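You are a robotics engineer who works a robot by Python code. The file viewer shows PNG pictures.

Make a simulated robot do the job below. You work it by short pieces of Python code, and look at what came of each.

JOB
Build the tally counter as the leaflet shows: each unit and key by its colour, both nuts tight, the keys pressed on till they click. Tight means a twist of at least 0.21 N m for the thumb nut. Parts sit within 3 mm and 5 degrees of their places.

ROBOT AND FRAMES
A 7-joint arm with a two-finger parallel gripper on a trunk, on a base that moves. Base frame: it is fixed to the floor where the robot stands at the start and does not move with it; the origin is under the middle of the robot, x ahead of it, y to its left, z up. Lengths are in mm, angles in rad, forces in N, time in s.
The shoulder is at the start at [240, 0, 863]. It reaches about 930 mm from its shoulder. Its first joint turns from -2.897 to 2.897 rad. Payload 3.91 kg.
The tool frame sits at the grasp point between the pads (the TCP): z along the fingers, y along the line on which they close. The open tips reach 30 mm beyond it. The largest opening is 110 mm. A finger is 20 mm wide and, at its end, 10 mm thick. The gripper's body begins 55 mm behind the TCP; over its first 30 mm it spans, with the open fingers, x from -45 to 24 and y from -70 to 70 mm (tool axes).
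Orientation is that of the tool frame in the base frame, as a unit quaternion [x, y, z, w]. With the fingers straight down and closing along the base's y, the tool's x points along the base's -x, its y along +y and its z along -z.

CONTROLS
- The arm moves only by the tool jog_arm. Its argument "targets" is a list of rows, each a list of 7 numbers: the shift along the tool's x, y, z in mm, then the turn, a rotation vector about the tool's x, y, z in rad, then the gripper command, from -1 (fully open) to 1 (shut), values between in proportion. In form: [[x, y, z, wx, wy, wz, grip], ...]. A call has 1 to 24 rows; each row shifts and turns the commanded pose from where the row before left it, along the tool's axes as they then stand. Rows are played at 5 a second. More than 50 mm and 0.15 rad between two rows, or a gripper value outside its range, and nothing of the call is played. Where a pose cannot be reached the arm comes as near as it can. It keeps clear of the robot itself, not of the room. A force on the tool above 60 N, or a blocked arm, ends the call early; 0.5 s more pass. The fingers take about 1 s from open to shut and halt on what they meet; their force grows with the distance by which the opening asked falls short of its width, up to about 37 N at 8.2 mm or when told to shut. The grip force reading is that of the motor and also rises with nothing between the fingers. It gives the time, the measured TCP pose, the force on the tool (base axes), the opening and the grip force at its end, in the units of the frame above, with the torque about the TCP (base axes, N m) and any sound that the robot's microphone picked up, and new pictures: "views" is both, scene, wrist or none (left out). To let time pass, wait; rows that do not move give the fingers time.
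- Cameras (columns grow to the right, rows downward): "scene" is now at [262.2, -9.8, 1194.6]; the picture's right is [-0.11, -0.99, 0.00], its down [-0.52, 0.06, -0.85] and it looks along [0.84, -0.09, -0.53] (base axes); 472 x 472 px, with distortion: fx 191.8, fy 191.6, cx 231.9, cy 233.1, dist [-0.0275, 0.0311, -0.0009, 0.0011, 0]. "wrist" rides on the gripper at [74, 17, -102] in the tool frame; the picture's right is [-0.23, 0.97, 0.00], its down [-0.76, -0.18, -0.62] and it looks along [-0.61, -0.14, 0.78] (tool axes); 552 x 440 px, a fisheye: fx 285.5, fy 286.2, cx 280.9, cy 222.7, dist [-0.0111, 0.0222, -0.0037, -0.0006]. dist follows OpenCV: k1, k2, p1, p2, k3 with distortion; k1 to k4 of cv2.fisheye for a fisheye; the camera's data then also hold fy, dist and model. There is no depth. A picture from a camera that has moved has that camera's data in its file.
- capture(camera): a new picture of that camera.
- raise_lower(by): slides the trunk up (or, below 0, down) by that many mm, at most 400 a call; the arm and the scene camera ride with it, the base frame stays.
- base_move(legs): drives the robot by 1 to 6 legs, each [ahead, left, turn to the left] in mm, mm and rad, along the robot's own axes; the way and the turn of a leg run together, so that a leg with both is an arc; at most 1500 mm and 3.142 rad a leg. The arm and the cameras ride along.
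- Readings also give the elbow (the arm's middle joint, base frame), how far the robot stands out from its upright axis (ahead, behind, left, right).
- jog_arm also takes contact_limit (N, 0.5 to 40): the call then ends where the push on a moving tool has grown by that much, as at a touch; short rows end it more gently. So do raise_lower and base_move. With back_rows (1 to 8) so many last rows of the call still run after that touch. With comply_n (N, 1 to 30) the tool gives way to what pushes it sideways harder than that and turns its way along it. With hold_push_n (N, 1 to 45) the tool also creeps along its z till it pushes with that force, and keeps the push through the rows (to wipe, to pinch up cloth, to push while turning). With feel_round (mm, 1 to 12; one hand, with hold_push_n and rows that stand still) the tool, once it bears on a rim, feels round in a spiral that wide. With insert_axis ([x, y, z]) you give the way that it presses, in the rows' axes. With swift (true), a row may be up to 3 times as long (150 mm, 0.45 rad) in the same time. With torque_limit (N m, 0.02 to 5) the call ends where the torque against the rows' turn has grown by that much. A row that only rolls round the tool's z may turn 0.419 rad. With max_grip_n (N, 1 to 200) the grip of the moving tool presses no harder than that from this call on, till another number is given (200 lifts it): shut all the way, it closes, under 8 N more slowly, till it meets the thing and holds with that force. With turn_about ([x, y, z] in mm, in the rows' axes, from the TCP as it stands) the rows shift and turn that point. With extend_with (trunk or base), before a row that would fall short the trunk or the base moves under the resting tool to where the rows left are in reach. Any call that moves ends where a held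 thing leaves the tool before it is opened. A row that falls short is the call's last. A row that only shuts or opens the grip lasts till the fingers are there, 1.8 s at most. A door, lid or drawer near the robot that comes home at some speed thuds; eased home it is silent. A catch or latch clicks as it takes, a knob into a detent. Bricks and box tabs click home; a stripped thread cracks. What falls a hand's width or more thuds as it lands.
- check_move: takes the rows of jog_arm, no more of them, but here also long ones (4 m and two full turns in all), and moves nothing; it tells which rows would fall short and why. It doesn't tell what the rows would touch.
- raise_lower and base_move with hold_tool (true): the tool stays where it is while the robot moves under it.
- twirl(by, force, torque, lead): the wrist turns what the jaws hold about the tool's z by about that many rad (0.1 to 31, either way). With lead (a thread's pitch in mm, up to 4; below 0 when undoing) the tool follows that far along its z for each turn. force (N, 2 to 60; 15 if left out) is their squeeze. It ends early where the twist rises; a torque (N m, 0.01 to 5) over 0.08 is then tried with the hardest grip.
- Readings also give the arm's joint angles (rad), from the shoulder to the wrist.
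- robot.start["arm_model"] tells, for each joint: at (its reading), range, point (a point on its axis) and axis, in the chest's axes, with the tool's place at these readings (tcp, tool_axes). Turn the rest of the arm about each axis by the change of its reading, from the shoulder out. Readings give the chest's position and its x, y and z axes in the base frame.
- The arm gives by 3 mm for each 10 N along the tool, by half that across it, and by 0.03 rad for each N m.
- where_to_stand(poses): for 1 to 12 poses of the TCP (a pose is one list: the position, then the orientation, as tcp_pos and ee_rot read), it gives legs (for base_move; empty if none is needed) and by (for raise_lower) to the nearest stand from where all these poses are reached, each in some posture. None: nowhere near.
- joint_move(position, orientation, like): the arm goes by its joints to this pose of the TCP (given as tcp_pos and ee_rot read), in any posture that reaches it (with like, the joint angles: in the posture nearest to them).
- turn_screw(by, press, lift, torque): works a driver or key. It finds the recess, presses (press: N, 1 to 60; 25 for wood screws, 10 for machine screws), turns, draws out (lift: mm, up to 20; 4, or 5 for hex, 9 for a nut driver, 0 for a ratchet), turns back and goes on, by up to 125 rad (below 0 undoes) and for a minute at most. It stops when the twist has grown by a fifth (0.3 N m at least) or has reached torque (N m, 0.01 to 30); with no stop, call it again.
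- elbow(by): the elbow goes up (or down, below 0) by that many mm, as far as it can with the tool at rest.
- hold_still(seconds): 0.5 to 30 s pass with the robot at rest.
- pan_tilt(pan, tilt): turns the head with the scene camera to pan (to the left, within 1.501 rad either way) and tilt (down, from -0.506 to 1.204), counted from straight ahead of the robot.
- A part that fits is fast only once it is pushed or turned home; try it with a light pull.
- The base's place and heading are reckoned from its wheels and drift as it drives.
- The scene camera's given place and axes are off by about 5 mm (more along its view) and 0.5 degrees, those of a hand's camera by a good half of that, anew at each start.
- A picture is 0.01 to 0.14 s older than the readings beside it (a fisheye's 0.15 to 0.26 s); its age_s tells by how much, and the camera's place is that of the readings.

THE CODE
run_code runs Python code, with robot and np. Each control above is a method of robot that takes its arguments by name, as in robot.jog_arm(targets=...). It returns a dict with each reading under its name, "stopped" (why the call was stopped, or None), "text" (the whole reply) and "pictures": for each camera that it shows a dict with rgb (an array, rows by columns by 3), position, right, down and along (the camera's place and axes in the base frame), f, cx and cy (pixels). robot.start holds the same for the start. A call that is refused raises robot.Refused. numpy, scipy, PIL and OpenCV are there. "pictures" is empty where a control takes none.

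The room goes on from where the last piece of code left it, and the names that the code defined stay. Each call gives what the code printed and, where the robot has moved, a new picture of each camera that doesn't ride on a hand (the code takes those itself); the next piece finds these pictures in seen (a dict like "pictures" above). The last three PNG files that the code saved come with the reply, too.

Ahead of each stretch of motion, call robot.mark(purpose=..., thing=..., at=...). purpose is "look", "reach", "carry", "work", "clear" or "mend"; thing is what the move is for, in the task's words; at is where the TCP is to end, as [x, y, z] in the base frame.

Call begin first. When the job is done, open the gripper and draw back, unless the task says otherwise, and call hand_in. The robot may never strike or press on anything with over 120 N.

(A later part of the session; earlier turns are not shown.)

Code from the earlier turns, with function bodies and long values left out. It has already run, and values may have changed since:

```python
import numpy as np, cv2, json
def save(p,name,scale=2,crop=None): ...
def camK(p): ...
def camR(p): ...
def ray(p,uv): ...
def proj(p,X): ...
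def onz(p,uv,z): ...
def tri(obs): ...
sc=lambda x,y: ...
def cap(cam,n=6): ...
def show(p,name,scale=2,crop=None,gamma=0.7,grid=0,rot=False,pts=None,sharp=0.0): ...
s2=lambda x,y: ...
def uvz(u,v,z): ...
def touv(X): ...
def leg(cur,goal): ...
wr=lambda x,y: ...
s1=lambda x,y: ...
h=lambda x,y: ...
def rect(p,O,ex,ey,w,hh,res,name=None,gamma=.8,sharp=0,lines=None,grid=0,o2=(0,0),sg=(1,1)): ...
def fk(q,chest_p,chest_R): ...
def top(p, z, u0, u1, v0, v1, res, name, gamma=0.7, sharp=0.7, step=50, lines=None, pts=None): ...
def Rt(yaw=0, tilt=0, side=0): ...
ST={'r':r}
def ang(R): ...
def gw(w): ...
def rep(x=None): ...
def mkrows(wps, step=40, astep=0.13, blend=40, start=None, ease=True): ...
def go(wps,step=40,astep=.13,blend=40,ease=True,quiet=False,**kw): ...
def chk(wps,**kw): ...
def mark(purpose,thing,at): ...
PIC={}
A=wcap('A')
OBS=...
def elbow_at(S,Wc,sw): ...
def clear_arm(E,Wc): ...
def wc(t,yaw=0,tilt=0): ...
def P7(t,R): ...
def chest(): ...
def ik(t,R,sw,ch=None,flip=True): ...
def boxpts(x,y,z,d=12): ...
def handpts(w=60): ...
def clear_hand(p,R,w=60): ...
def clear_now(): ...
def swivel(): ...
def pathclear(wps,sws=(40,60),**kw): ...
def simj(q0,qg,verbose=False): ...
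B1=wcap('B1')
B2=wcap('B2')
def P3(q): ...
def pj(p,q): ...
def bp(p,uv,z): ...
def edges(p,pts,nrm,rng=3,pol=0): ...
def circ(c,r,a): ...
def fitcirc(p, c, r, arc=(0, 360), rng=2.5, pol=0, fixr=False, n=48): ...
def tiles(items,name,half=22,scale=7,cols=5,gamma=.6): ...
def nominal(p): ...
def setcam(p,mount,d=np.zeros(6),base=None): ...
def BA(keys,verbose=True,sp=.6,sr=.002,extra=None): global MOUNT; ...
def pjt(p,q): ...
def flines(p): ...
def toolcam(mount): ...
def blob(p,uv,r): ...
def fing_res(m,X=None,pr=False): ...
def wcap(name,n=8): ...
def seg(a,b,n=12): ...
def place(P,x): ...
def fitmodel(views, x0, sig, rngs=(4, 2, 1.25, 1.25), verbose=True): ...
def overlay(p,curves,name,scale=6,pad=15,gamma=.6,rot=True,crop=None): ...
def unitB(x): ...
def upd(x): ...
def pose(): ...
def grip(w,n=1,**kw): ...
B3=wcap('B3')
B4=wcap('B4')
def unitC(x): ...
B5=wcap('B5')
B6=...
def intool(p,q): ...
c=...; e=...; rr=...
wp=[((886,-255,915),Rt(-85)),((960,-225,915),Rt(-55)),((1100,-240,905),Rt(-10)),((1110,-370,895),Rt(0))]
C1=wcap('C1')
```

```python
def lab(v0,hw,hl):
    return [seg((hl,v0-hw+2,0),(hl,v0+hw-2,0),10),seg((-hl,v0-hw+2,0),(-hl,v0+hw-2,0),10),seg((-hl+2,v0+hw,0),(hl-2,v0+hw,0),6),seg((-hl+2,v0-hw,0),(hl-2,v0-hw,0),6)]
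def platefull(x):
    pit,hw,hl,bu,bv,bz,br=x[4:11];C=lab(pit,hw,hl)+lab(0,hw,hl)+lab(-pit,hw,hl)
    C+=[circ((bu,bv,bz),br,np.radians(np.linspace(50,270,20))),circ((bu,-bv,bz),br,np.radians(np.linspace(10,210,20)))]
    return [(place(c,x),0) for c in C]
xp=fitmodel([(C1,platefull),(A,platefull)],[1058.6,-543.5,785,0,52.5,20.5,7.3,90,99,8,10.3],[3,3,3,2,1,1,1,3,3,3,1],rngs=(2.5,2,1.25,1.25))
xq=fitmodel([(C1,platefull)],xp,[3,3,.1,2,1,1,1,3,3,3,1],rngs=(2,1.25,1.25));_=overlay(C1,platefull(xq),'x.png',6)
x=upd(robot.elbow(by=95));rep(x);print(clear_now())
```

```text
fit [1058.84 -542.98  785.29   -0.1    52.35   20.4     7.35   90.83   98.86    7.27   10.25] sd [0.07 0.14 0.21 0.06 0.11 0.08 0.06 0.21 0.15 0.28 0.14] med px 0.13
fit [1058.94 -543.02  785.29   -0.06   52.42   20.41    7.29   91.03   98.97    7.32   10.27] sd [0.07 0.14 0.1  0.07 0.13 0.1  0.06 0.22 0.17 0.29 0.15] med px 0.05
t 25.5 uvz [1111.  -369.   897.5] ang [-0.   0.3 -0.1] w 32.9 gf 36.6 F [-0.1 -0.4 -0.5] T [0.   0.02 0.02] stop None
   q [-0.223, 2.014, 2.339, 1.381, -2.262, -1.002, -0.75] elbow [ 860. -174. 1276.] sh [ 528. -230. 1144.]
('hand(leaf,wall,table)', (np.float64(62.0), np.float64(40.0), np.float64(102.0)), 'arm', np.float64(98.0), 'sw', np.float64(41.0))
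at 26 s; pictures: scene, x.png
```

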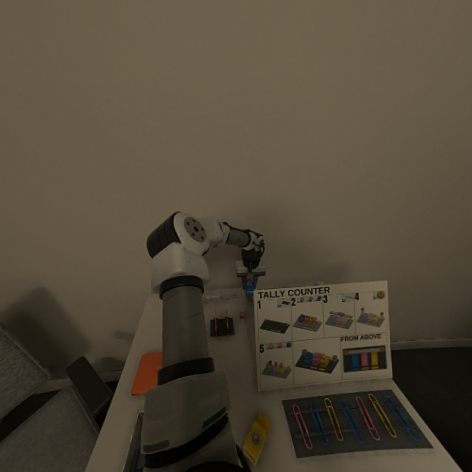

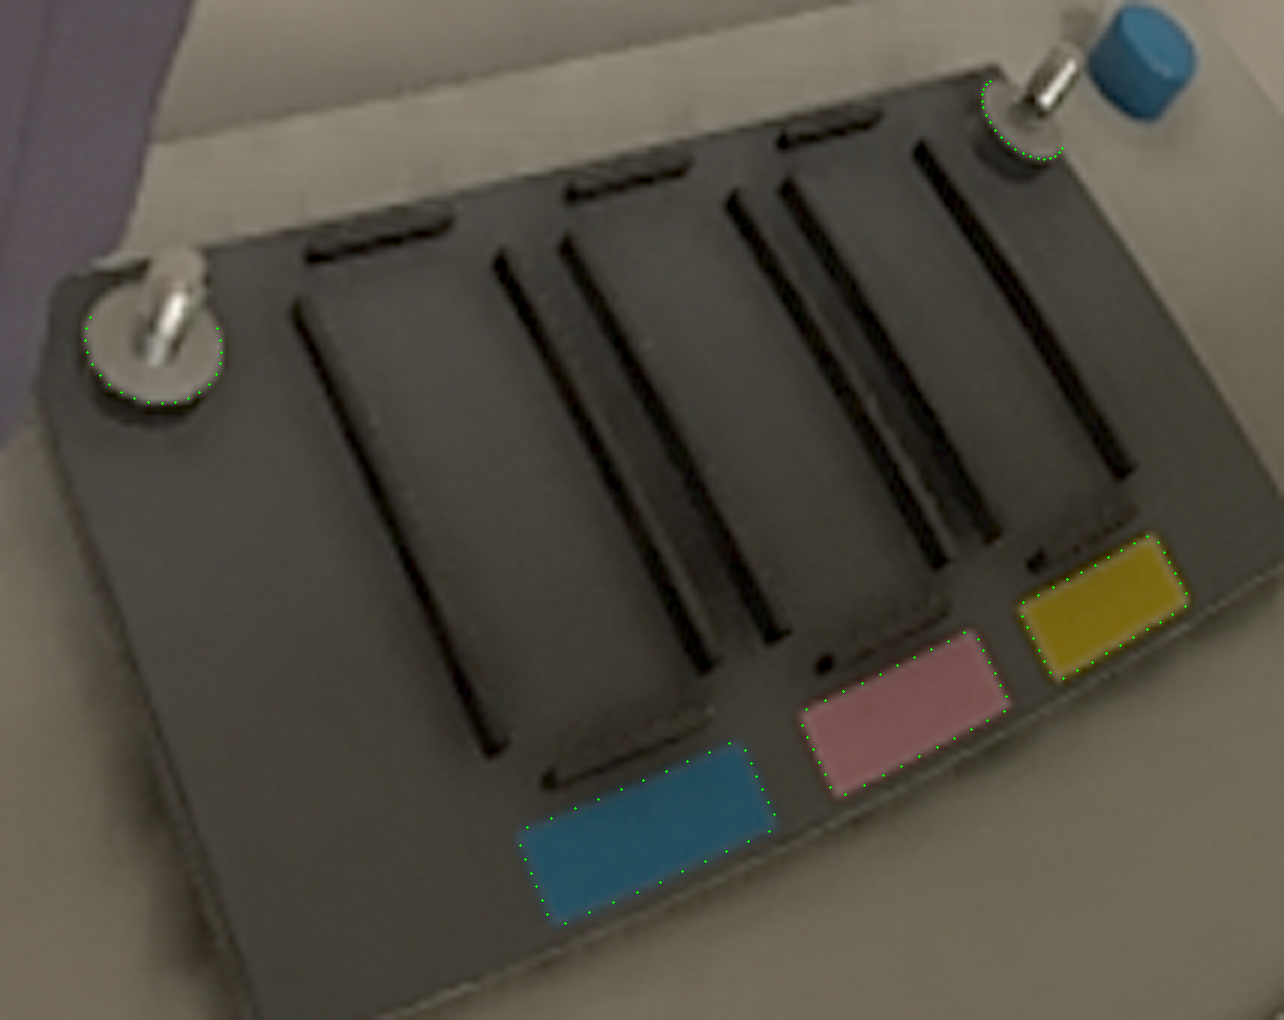

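```python
PD=xq[4:].copy();PL=xq[:4].copy()
def platemodel(labs=(1,0,-1),boss=(1,-1)):
    def fn(x):
        pit,hw,hl,bu,bv,bz,br=PD;C=sum([lab(i*pit,hw,hl) for i in labs],[])
        for b in boss: C.append(circ((bu,b*bv,bz),br,np.radians(np.linspace(80,260,20)+b*20)))
        return [(place(c,x),0) for c in C]
    return fn
def pocket(i,x=None): return place([57.8,i*PD[0],0],PL if x is None else x)[0]
def pocketlines(i,x,z=0): 
    v=i*PD[0];return [place(seg(a,b),x) for a,b in [((13.3,v-18,z),(13.3,v+18,z)),((102.3,v-18,z),(102.3,v+18,z)),((13.3,v-18,z),(102.3,v-18,z)),((13.3,v+18,z),(102.3,v+18,z))]]
wp=[((1097.2,-490.5,897),Rt(0)),((1097.2,-490.5,858),Rt(-.1,-.3))];pathclear(wp,sws=(41,55))
x=go(wp,step=30,blend=18);print(clear_now())
C2=wcap('C2');fn=platemodel();PL=fitmodel([(C2,fn)],PL,[3,3,3,2]);_=overlay(C2,fn(PL)+pocketlines(1,PL),'x.png',4)
print(intool(C2,pocket(1)),ang(C2['TR']))
```

```text
rows 6 hand min (leaf,wall,table) [51. 42. 63.] arm {41: 64, 55: 59} d range 603 633
t 27.4 uvz [1096.5 -492.   858.2] ang [-0.1 -0.3  0.2] w 32.9 gf 37.2 F [ 0.6 -0.2  0.5] T [0.02 0.04 0.03] stop None
   q [-0.051, 1.785, 2.152, 1.204, -2.021, -1.138, -0.97] elbow [ 883. -235. 1203.] sh [ 528. -230. 1144.]
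   > joints allow a turn about the tool's z of: [4.014, -2.094]
('hand(leaf,wall,table)', (np.float64(67.0), np.float64(53.0), np.float64(63.0)), 'arm', np.float64(59.0), 'sw', np.float64(55.0))
C2 pic tool [1096.5 -492.   858.2] [-0.05 -0.27  0.18] | fk [1097.3 -490.9  857.6] [ 0.04 -0.36  0.15]
fit [1058.52 -543.25  786.48   -0.11] sd [0.06 0.08 0.18 0.04] med px 0.12
[-20.3     0.907  71.639] [-0.05  -0.266  0.176]
at 27 s; pictures: scene, x.png
```

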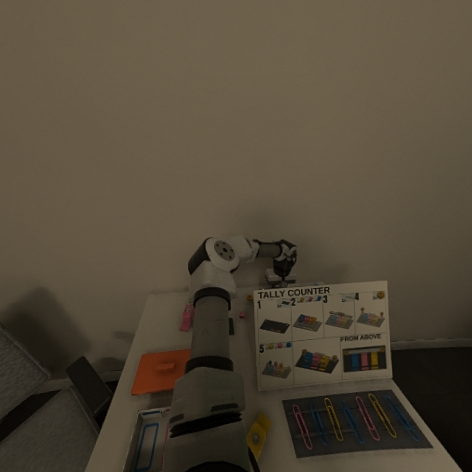

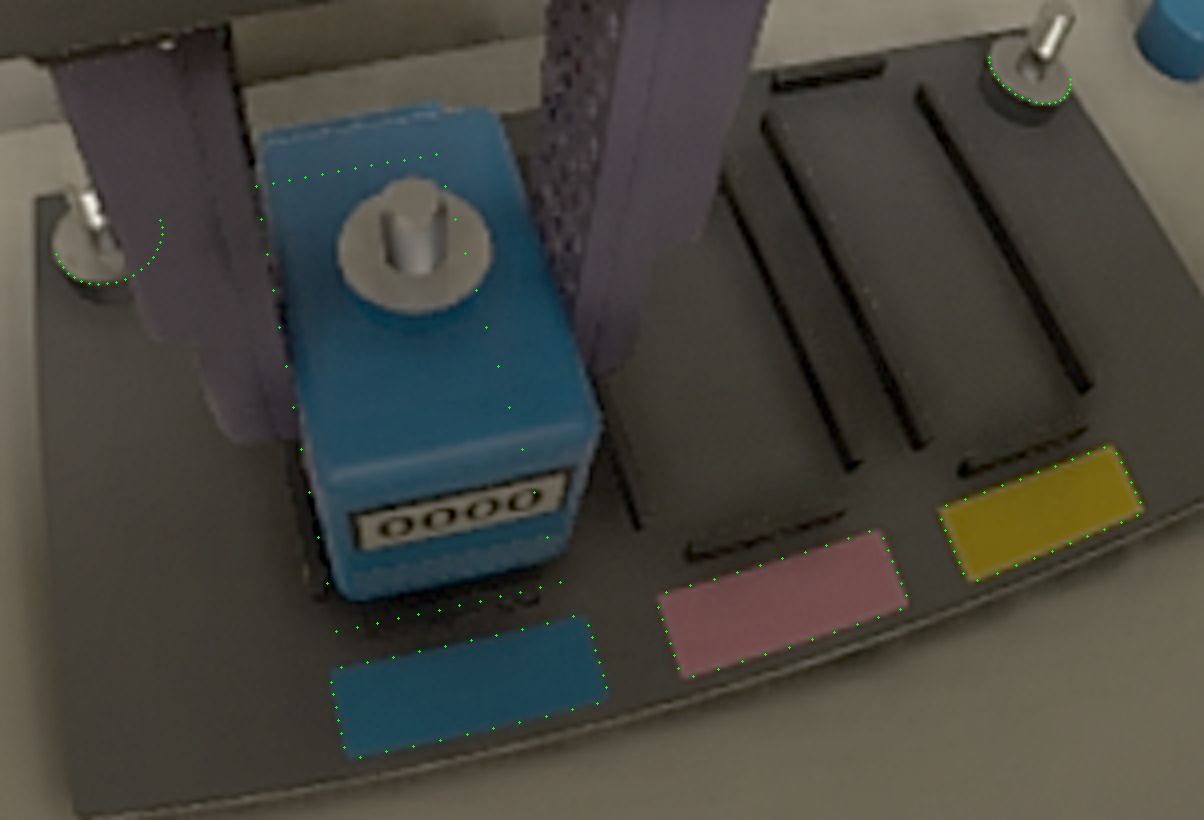

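```python
def jog(rows,quiet=False,**kw):
    rows=[[float(v) for v in (list(r_)+[0]*(6-len(r_))+[ST['g']] if len(r_)<7 else r_)] for r_ in rows]
    x=upd(robot.jog_arm(targets=rows,**kw));ST['g']=rows[-1][6]
    if not quiet: rep(x)
    return x
x=jog([[-.7,1.05,3],[0,0,3],[0,0,3],[0,0,1.5],[0,0,1.5]],contact_limit=5)
C3=wcap('C3');fn=platemodel(boss=(-1,));PL=fitmodel([(C3,fn)],PL,[3,3,3,2]);_=overlay(C3,fn(PL)+pocketlines(1,PL),'x.png',4)
print(intool(C3,pocket(1)),clear_now())
def collar_in_hand(p,g=(-.8,-.1,7.4)):
    c,rr,e,_=fitcirc(p,touv(p['T']+p['TR']@np.array(g)),9,rng=4,arc=(50,310));o=intool(p,c);print('collar in hand',o.round(2),round(rr,2),round(e,2));return o
_=collar_in_hand(C3)
```

```text
t 28.6 uvz [1097.6 -489.4  848.6] ang [-0.1 -0.3  0.1] w 32.9 gf 37.3 F [-0.5  0.4  3.7] T [-0.01  0.06  0.01] stop None
   q [-0.049, 1.766, 2.154, 1.196, -2.009, -1.129, -0.969] elbow [ 887. -234. 1193.] sh [ 527. -230. 1145.]
   > joints allow a turn about the tool's z of: [4.014, -2.094]
C3 pic tool [1097.6 -489.4  848.6] [-0.08 -0.35  0.13] | fk [1097.3 -491.3  849.2] [-0.02 -0.37  0.05]
fit [1058.74 -542.31  787.06   -0.13] sd [0.06 0.09 0.17 0.05] med px 0.11
[-19.395  -0.733  61.444] ('hand(leaf,wall,table)', (np.float64(73.0), np.float64(51.0), np.float64(53.0)), 'arm', np.float64(52.0), 'sw', np.float64(57.0))
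collar in hand [-0.63 -0.12  7.4 ] 9.02 0.04
at 29 s; pictures: scene, x.png
```

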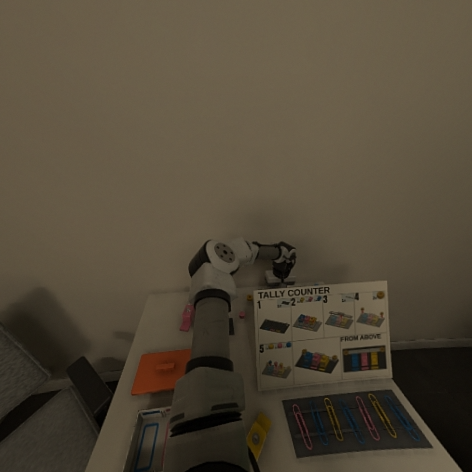

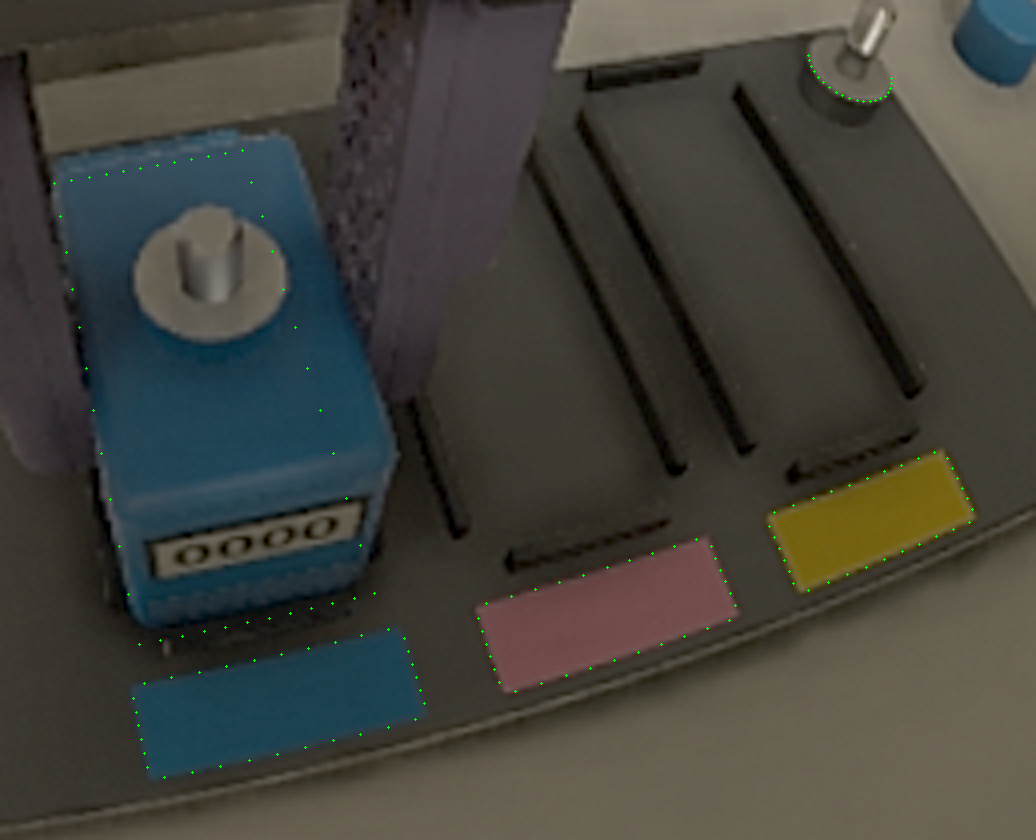

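```python
xk=fitmodel([(B1,unitC)],[*bp(B1,OBS['pcol']['B1'],830),163,32.5,8.9],[5,5,.01,5,3,1]);_=overlay(B1,unitC(xk),'x.png',7,pad=25)
mark('clear','blue unit',(1097,-490,905))
x=grip(48)
yw=xk[3]-360
x=go([((1097,-490,900),Rt(0),52),((1095,-450,915),Rt(-15),56)],step=35,blend=15,quiet=True)
mark('reach','pink unit',(xk[0],xk[1],837))
wp=[((1085,-290,920),Rt(-100),58),((xk[0],xk[1],915),Rt(yw+4),60),((xk[0],xk[1],885),Rt(yw),60)];pathclear(wp,sws=(57,75),astep=.148)
x=go(wp,astep=.148,blend=20);print(clear_now())
D1=wcap('D1');show(D1,'w.png',2,gamma=.7,rot=True,sharp=.5)
c,rr,e,_=fitcirc(D1,xk[:3],8.9,rng=6,arc=(50,310));print(c,rr,e)
xk=fitmodel([(D1,unitC)],[*c,yw,32.5,8.9],[5,5,.01,5,3,1]);_=overlay(D1,unitC(xk),'x2.png',7,pad=25)
```

```text
fit [1052.5  -121.89  830.    164.44   32.96    8.94] sd [0.28 0.13 0.01 0.79 0.39 0.14] med px 0.21
t 29.8 uvz [1097.6 -489.4  848.6] ang [-0.1 -0.3  0.1] w 48.1 gf 0.1 F [-0.1 -0.4  0. ] T [-0.01 -0.01  0.  ] stop None
   q [-0.049, 1.766, 2.154, 1.196, -2.009, -1.129, -0.969] elbow [ 887. -234. 1193.] sh [ 528. -230. 1145.]
   > mean force: [0.04, 0.07, 0.15]
   > joints allow a turn about the tool's z of: [4.014, -2.094]
rows 23 hand min (leaf,wall,table) [54. 32. 90.] arm {57: 89, 75: 76} d range 537 604
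t 36.3 uvz [1054.4 -123.6  885.1] ang [164.2  -0.1   0.1] w 59.2 gf 0.1 F [-0.6  0.1  0. ] T [0.02 0.01 0.01] stop None
   q [-0.97, 1.733, 1.862, 1.656, -1.716, -1.265, 2.794] elbow [ 752.   50. 1192.] sh [ 528. -228. 1143.]
   > joints allow a turn about the tool's z of: [0.175, -5.934]
('hand(leaf,wall,table)', (np.float64(175.0), np.float64(52.0), np.float64(90.0)), 'arm', np.float64(193.0), 'sw', np.float64(72.0))
D1 pic tool [1054.4 -123.6  885.1] [164.17  -0.15   0.15] | fk [1054.6 -123.6  884.5] [164.21  -0.24   0.19]
[1056.167 -120.746  830.   ] 8.626810452735835 0.05534128062379601
fit [1056.15 -120.57  830.   -197.     30.97    8.7 ] sd [0.14 0.1  0.01 0.43 0.23 0.11] med px 0.2
at 36 s; pictures: scene, x.png, w.png, x2.png
```

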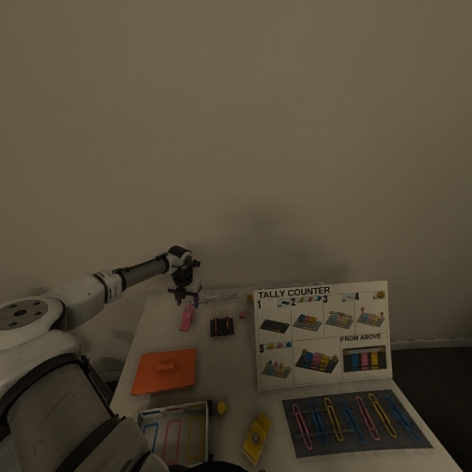

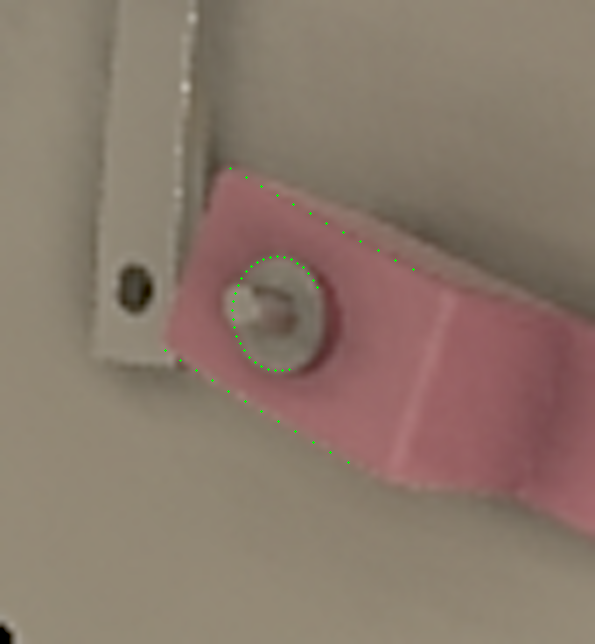

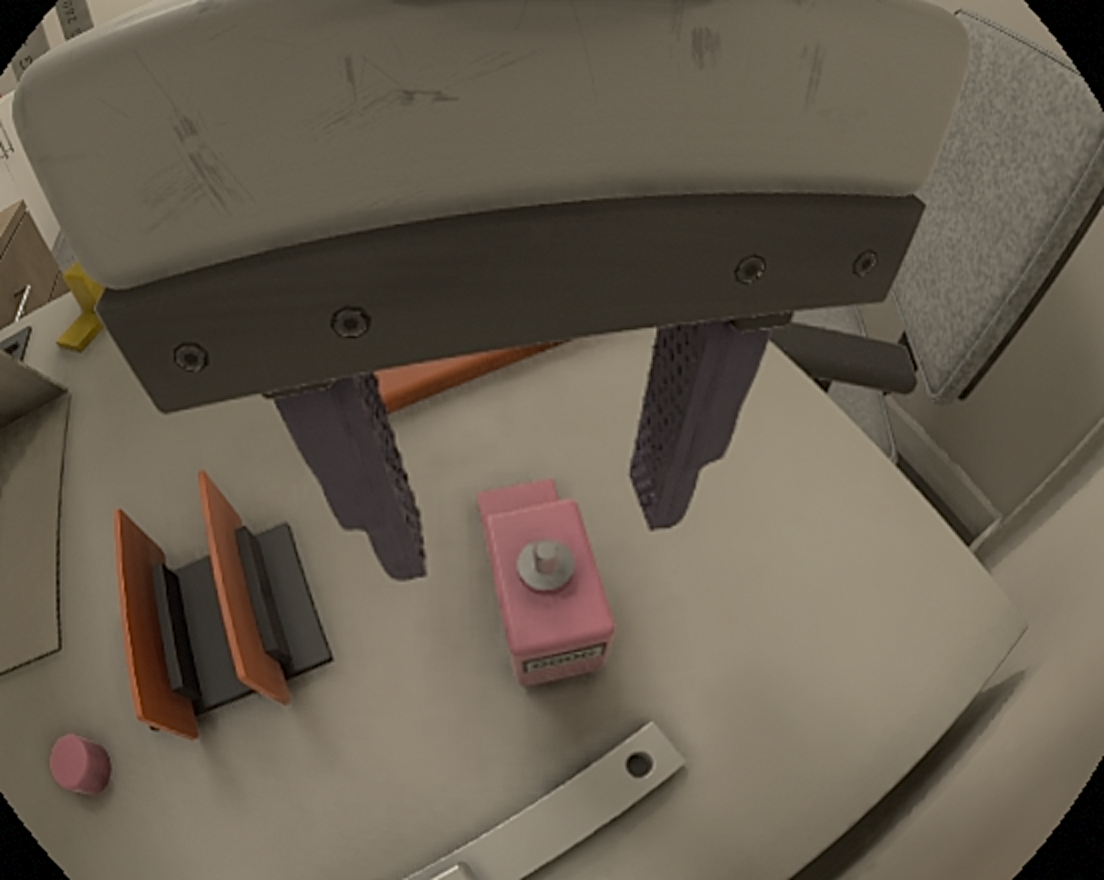

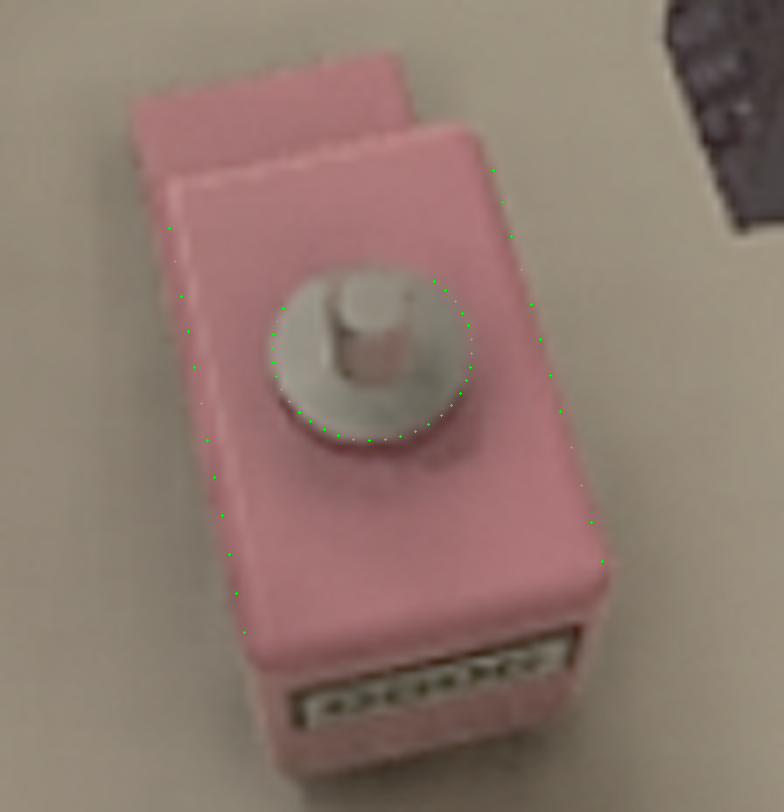

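```python
x=go([((1055.3,-120.5,860),Rt(-196.6),52),((1055.3,-120.5,837),Rt(-196.6),48)],step=22,blend=10)
D2=wcap('D2');c,rr,e,_=fitcirc(D2,(1055,-120.5,829.5),8.9,rng=6,arc=(50,310));print(c,rr,e,intool(D2,c))
if e<.12 and abs(rr-9)<.5 and abs(intool(D2,c)[1])<2.5:
    x=grip(0);D3=wcap('D3');show(D3,'w.png',2,gamma=.7,rot=True,sharp=.5)
    ch=collar_in_hand(D3,intool(D2,c)*[1,0,0]+[0,0,7.4])
    show(D3,'x.png',7,(225,105,345,255),gamma=.6,grid=10,sharp=.5);show(C1,'x2.png',7,(225,105,345,255),gamma=.6,grid=10,sharp=.5)
else: show(D2,'w.png',2,gamma=.7,rot=True,sharp=.5)
```

```text
t 37.4 uvz [1053.5 -121.5  836.4] ang [163.5  -0.1  -0.1] w 49.1 gf 0.0 F [ 0.   0.  -0.7] T [ 0.02  0.01 -0.01] stop None
   q [-0.949, 1.667, 1.929, 1.621, -1.655, -1.208, 2.808] elbow [ 759.   51. 1166.] sh [ 528. -229. 1144.]
   > joints allow a turn about the tool's z of: [0.175, -5.934]
D2 pic tool [1053.5 -121.5  836.4] [163.46  -0.14  -0.06] | fk [1055.  -120.3  836.5] [163.45  -0.08   0.05]
[1052.981 -120.904  829.5  ] 8.854731354677641 0.04013074342500644 [-0.654 -0.445  6.944]
t 38.6 uvz [1053.4 -121.5  836.5] ang [163.5  -0.1  -0.1] w 33.3 gf 36.5 F [-0.   0.7  0.6] T [-0.03  0.02 -0.01] stop None
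   q [-0.951, 1.667, 1.929, 1.623, -1.655, -1.206, 2.808] elbow [ 759.   51. 1166.] sh [ 528. -229. 1144.]
   > mean force: [-0.04, -0.15, 0.11]
   > joints allow a turn about the tool's z of: [0.175, -5.934]
D3 pic tool [1053.4 -121.5  836.5] [163.46  -0.15  -0.08] | fk [1054.6 -120.2  836.4] [163.46  -0.17   0.12]
collar in hand [-1.32 -0.23  7.4 ] 8.99 0.05
at 39 s; pictures: scene, w.png, x.png, x2.png
```

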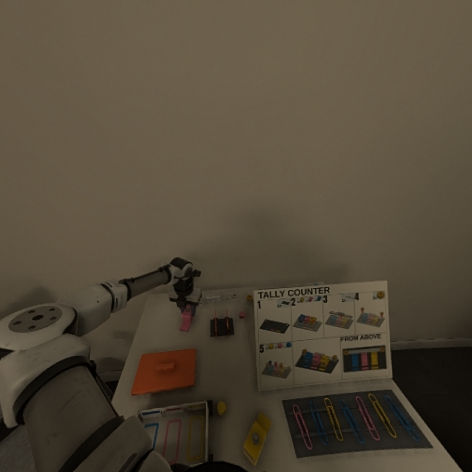

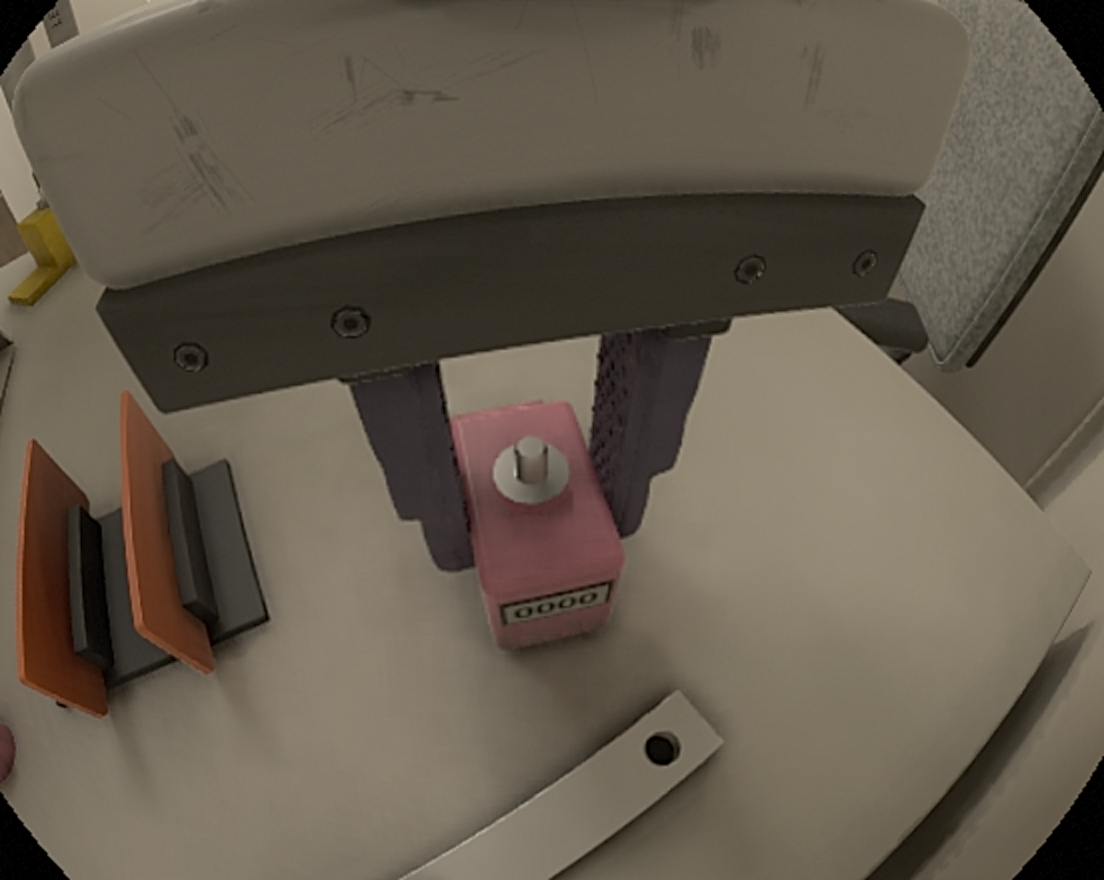

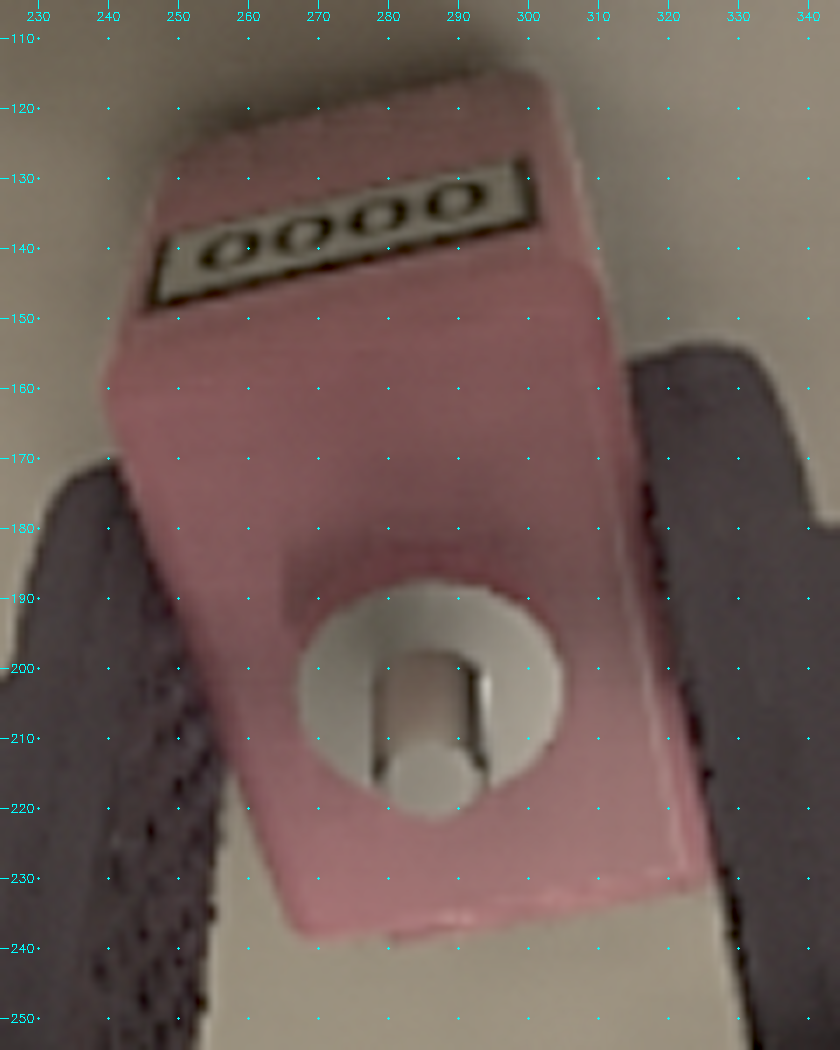

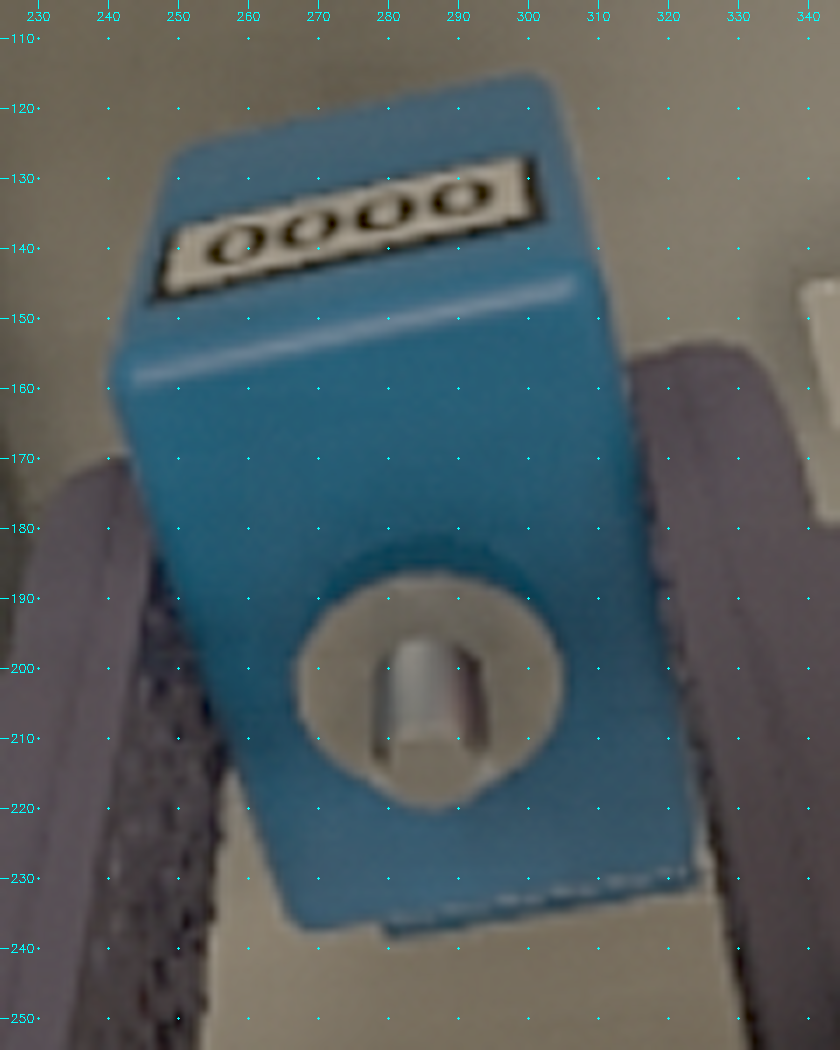

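```python
pathclear([((1097,-543,930),Rt(0)),((1097,-543,847),Rt(0))],sws=(45,60,75,80))
wp=[((1055,-125,905),Rt(-190)),((1080,-290,930),Rt(-100)),((1097,-500,930),Rt(-8)),((1097,-542.8,927),Rt(0)),((1097,-542.8,905),Rt(0))];pathclear(wp,sws=(57,75),astep=.148,blend=18)
mark('carry','pink unit',(1097,-543,848))
x=go(wp,astep=.148,blend=18);print(clear_now())
D4=wcap('D4');fn=platemodel(boss=(-1,));PL=fitmodel([(D4,fn)],PL,[3,3,3,2]);_=overlay(D4,fn(PL)+pocketlines(0,PL),'x.png',4,pad=60)
print(intool(D4,pocket(0)));ch=collar_in_hand(D4)
```

```text
rows 26 hand min (leaf,wall,table) [38. 44. 44.] arm {45: 53, 60: 37, 75: 14, 80: 5} d range 540 657
rows 26 hand min (leaf,wall,table) [45. 33. 63.] arm {57: 82, 75: 53} d range 537 651
t 44.7 uvz [1098.4 -541.1  905.4] ang [-0.   0.1  0. ] w 33.3 gf 37.4 F [ 0.2  0.4 -0.9] T [-0.01  0.02 -0.01] stop None
   q [0.054, 1.812, 2.107, 1.093, -2.056, -1.236, -0.979] elbow [ 882. -271. 1214.] sh [ 528. -230. 1144.]
   > joints allow a turn about the tool's z of: [4.014, -2.094]
('hand(leaf,wall,table)', (np.float64(48.0), np.float64(52.0), np.float64(110.0)), 'arm', np.float64(83.0), 'sw', np.float64(57.0))
D4 pic tool [1098.4 -541.1  905.4] [-0.03  0.07  0.03] | fk [1098.4 -541.8  903.7] [-0.03 -0.07  0.12]
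fit [1058.28 -541.98  785.71   -0.16] sd [0.07 0.07 0.25 0.06] med px 0.09
[-17.494  -1.14  119.686]
collar in hand [-1.34 -0.27  7.4 ] 9.02 0.04
at 45 s; pictures: scene, x.png
```

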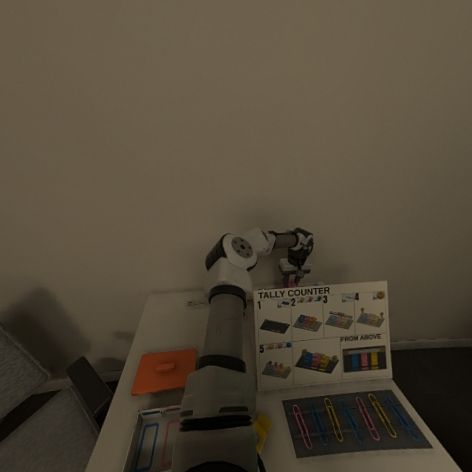

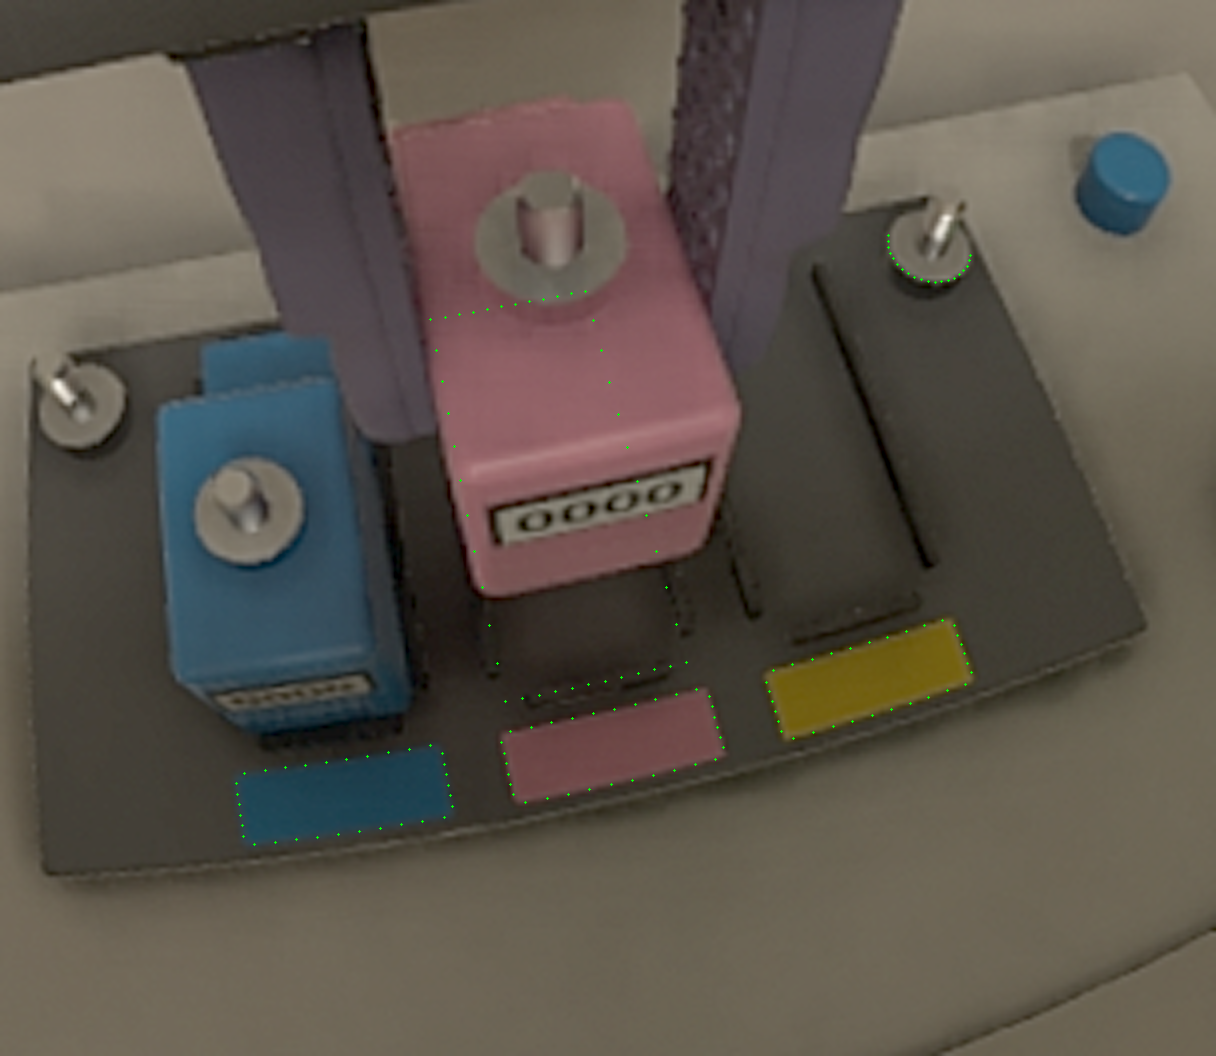

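```python
def seat_unit(i,hold,labs=(1,0,-1),boss=(-1,),tag='D'):
    global PL
    pk=pocket(i);R=Rt(PL[3]);t=pk-touv(R@np.array(hold))
    x=go([(t+[0,0,30],R),(t+[0,0,9],R)],step=20,blend=8);print(clear_now())
    p=wcap(tag+'5');fn=platemodel(labs,boss);PL=fitmodel([(p,fn)],PL,[3,3,3,2]);d=intool(p,pocket(i))-hold;print('to go',d)
    assert abs(d[0])<3 and abs(d[1])<3 and 6<d[2]<13
    x=jog([[d[0]*.8,d[1]*.8,d[2]-6.5],[0,0,2.5],[0,0,3],[0,0,1.5],[0,0,1.3]],contact_limit=5)
    p=wcap(tag+'6');PL=fitmodel([(p,fn)],PL,[3,3,3,2]);_=overlay(p,fn(PL)+pocketlines(i,PL),'x.png',4,pad=40);print('left',intool(p,pocket(i))-hold,clear_now());collar_in_hand(p)
seat_unit(0,np.array([-19.7,-.2,61.5]))
```

```text
t 45.8 uvz [1096.4 -543.4  855.2] ang [-0.1  0.1  0. ] w 33.3 gf 36.5 F [ 0.4  0.  -1.4] T [-0.01 -0.01  0.01] stop None
   q [0.07, 1.74, 2.136, 1.075, -2.018, -1.176, -0.986] elbow [ 885. -279. 1187.] sh [ 528. -230. 1144.]
   > joints allow a turn about the tool's z of: [4.014, -2.094]
('hand(leaf,wall,table)', (np.float64(68.0), np.float64(54.0), np.float64(60.0)), 'arm', np.float64(49.0), 'sw', np.float64(56.0))
D5 pic tool [1096.4 -543.4  855.2] [-0.09  0.06  0.  ] | fk [1096.4 -543.4  856.5] [-0.13  0.01 -0.02]
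fit [1058.74 -543.56  785.23   -0.1 ] sd [0.06 0.06 0.17 0.05] med px 0.12
to go [-0.398 -0.028  8.461]
t 47.1 uvz [1095.8 -542.3  845.4] ang [-0.1  0.  -0.1] w 33.3 gf 37.0 F [ 0.2 -0.7  1.3] T [ 0.01  0.04 -0.01] stop None
   q [0.073, 1.719, 2.138, 1.065, -2.007, -1.168, -0.984] elbow [ 881. -279. 1181.] sh [ 528. -230. 1144.]
   > joints allow a turn about the tool's z of: [4.014, -2.094]
D6 pic tool [1095.8 -542.3  845.4] [-0.1   0.   -0.07] | fk [1096.  -543.   845.3] [-0.17 -0.15  0.01]
fit [1057.99 -542.38  785.53   -0.09] sd [0.06 0.06 0.15 0.04] med px 0.14
left [-0.255  0.163 -1.607] ('hand(leaf,wall,table)', (np.float64(73.0), np.float64(54.0), np.float64(50.0)), 'arm', np.float64(41.0), 'sw', np.float64(56.0))
collar in hand [-1.3  -0.27  7.4 ] 9.05 0.04
at 47 s; pictures: scene, x.png
```

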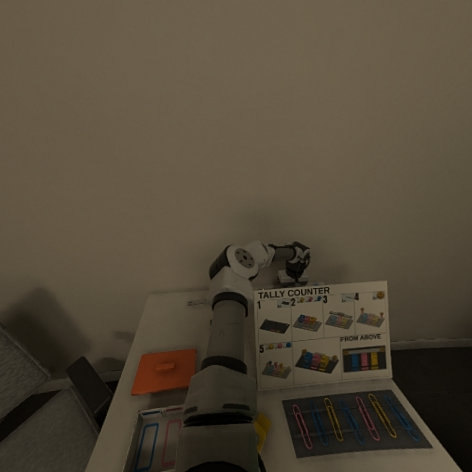

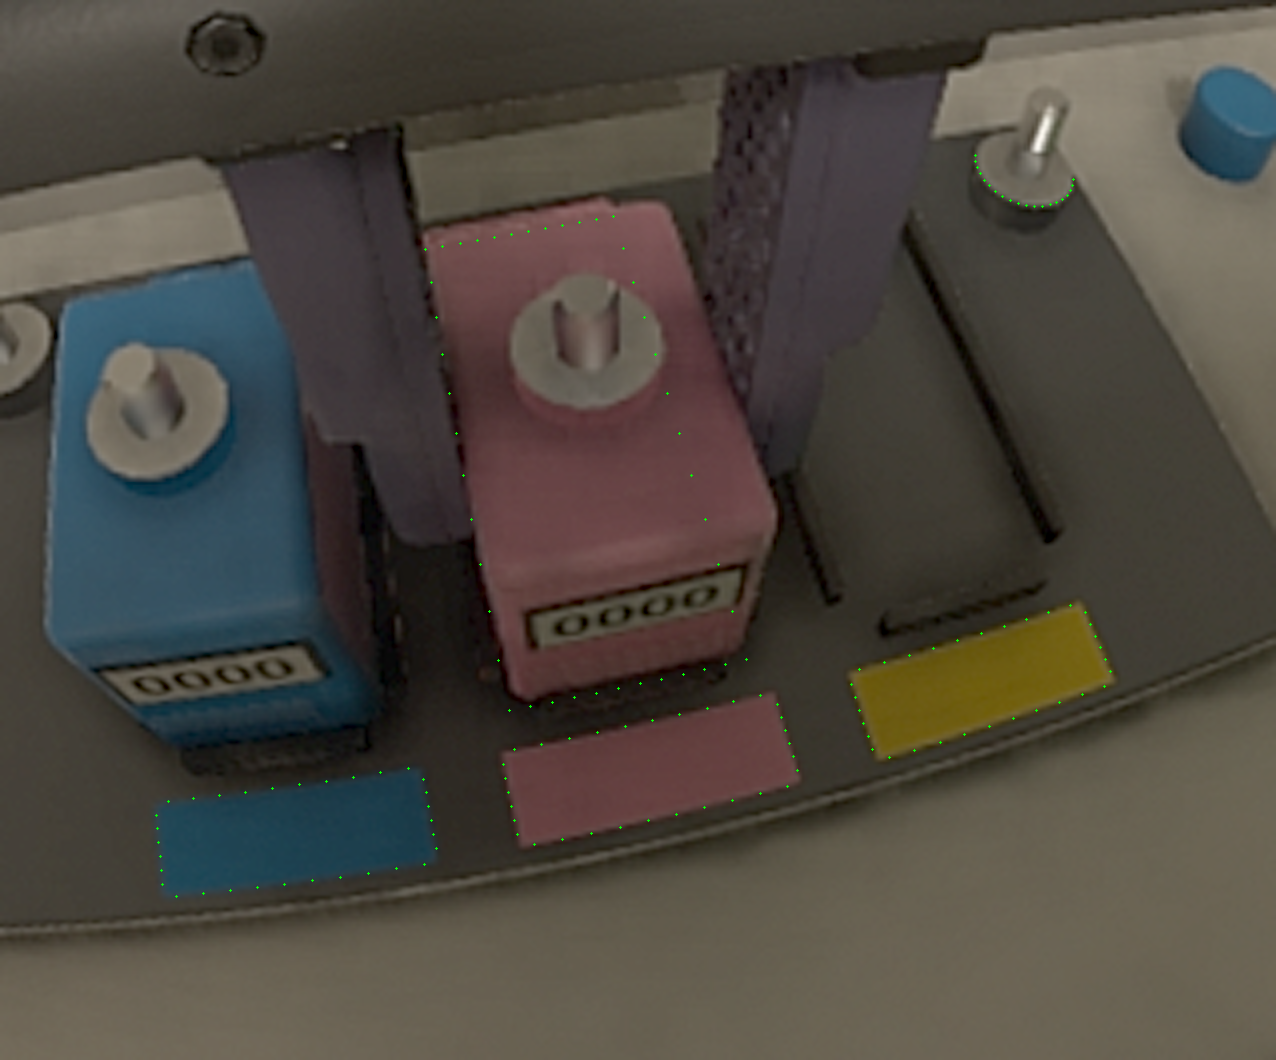

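```python
def inplate(q,x):
    d=np.array(q,float)-x[:3];c,s_=np.cos(np.radians(x[3])),np.sin(np.radians(x[3]));return np.array([c*d[0]+s_*d[1],-s_*d[0]+c*d[1],d[2]])
for k,ids in [('C3',[1]),('D4',[1]),('D5',[1]),('D6',[1,0])]:
    p=PIC[k];xx=fitmodel([(p,platemodel(boss=(-1,)))],PL,[3,3,3,2],verbose=False)
    for i in ids:
        c,rr,e,_=fitcirc(p,place([39,i*PD[0],53.5],xx)[0],9,rng=3,arc=(50,310));print(k,i,inplate(c,xx),round(rr,3),round(e,2))
x=upd(robot.hold_still(seconds=.5));rep(x)
```

```text
C3 1 [39.798 52.81  53.5  ] 9.069 0.04
D4 1 [39.885 52.14  53.5  ] 9.092 0.04
D5 1 [39.629 52.036 53.5  ] 9.061 0.04
D6 1 [39.497 51.89  53.5  ] 9.03 0.03
D6 0 [38.45  -0.029 53.5  ] 8.966 0.04
t 47.6 uvz [1095.8 -542.3  845.5] ang [-0.1 -0.  -0.1] w 33.3 gf 36.8 F [0.1 0.2 1.6] T [-0.01  0.   -0.02] stop None
   q [0.073, 1.719, 2.138, 1.063, -2.007, -1.168, -0.984] elbow [ 881. -279. 1181.] sh [ 528. -230. 1144.]
   > mean force: [0.54, 0.01, 0.86]
at 48 s; pictures: scene
```

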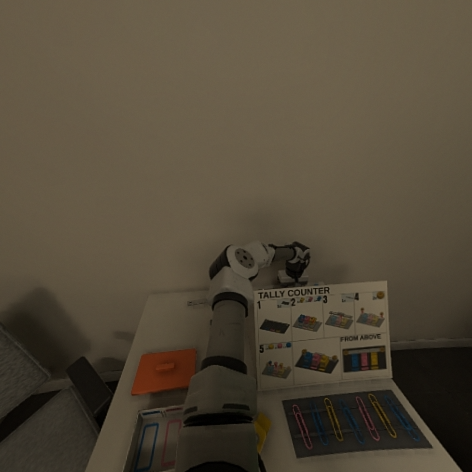

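```python
for o in ([(B1,wr(965,405)),(B2,wr(1030,375)),(B4,wr(1068,328))],[(B1,wr(966,537)),(B2,wr(1003,538)),(B3,wr(1043,523)),(B4,wr(1027,493))]):
    X,e=tri(o);print(touv(X),e)
for q in [(850,550),(965,405),(1065,215),(1100,150)]:
    o,d=ray(B1,wr(*q));o=touv(o);d=touv(d);print(q,[(o+d*(v-o[1])/d[1]).round() for v in (-330,-400,-470)])
mark('clear','pink unit',(1097,-543,915))
x=grip(42)
wp=[((1096,-542.5,905),Rt(0),44),((1100,-480,915),Rt(0),52),((1095,-270,915),Rt(-8),60),((1010,-232,915),Rt(-25),60)];pathclear(wp,sws=(57,75),blend=20)
x=go(wp,blend=20)
mark('reach','yellow unit',(686,-314,837))
x=upd(robot.base_move(legs=[[-120,0,0]]));rep(x);print(x['robot x, y, heading'])
E0=wcap('E0');show(E0,'w.png',2,gamma=.7,rot=True,sharp=.5)
```

```text
[ 413.368 -385.808  768.1  ] [[1.0, 0.6], [-1.8, -0.5], [0.6, -0.3]]
[ 166.224 -382.084  445.2  ] [[0.8, -0.0], [-1.4, 0.1], [-0.5, 0.4], [1.0, -0.6]]
(850, 550) [array([ 498., -330.,  602.]), array([ 386., -400.,  440.]), array([ 275., -470.,  277.])]
(965, 405) [array([ 498., -330.,  835.]), array([ 386., -400.,  748.]), array([ 274., -470.,  661.])]
(1065, 215) [array([ 515., -330., 1008.]), array([ 408., -400.,  977.]), array([ 301., -470.,  947.])]
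(1100, 150) [array([ 511., -330., 1055.]), array([ 403., -400., 1039.]), array([ 295., -470., 1024.])]
t 48.6 uvz [1095.6 -542.4  844.9] ang [-0.1 -0.  -0.1] w 42.1 gf 0.2 F [ 0.2  0.1 -0.1] T [ 0.   -0.03  0.  ] stop None
   q [0.073, 1.719, 2.138, 1.065, -2.005, -1.168, -0.986] elbow [ 881. -279. 1181.] sh [ 528. -230. 1144.]
   > mean force: [0.1, 0.06, 0.7]
   > joints allow a turn about the tool's z of: [4.014, -2.094]
rows 12 hand min (leaf,wall,table) [47. 50. 71.] arm {57: 56, 75: 27} d range 483 652
t 51.5 uvz [1010.7 -232.7  917.8] ang [-25.   -0.1  -0.2] w 59.9 gf 0.2 F [0.1 1.1 0. ] T [-0.03  0.01  0.  ] stop None
   q [-0.852, 1.89, 1.885, 1.869, -1.808, -1.19, -0.468] elbow [ 776.   13. 1248.] sh [ 528. -230. 1144.]
   > joints allow a turn about the tool's z of: [3.491, -2.618]
t 53.0 uvz [ 890.9 -233.7  914.9] ang [-24.8  -0.3  -0.3] w 59.9 gf 0.1 F [ 0.7 -0.3  0.2] T [ 0.   -0.04  0.01] stop None
   q [-0.85, 1.89, 1.885, 1.868, -1.81, -1.192, -0.468] elbow [ 655.   10. 1248.] sh [ 408. -230. 1144.]
[216.5, -192.3, 0.237]
E0 pic tool [ 890.9 -233.7  914.9] [-24.84  -0.28  -0.26] | fk [ 890.7 -232.9  915.7] [-24.87  -0.27  -0.21]
at 53 s; pictures: scene, w.png
```

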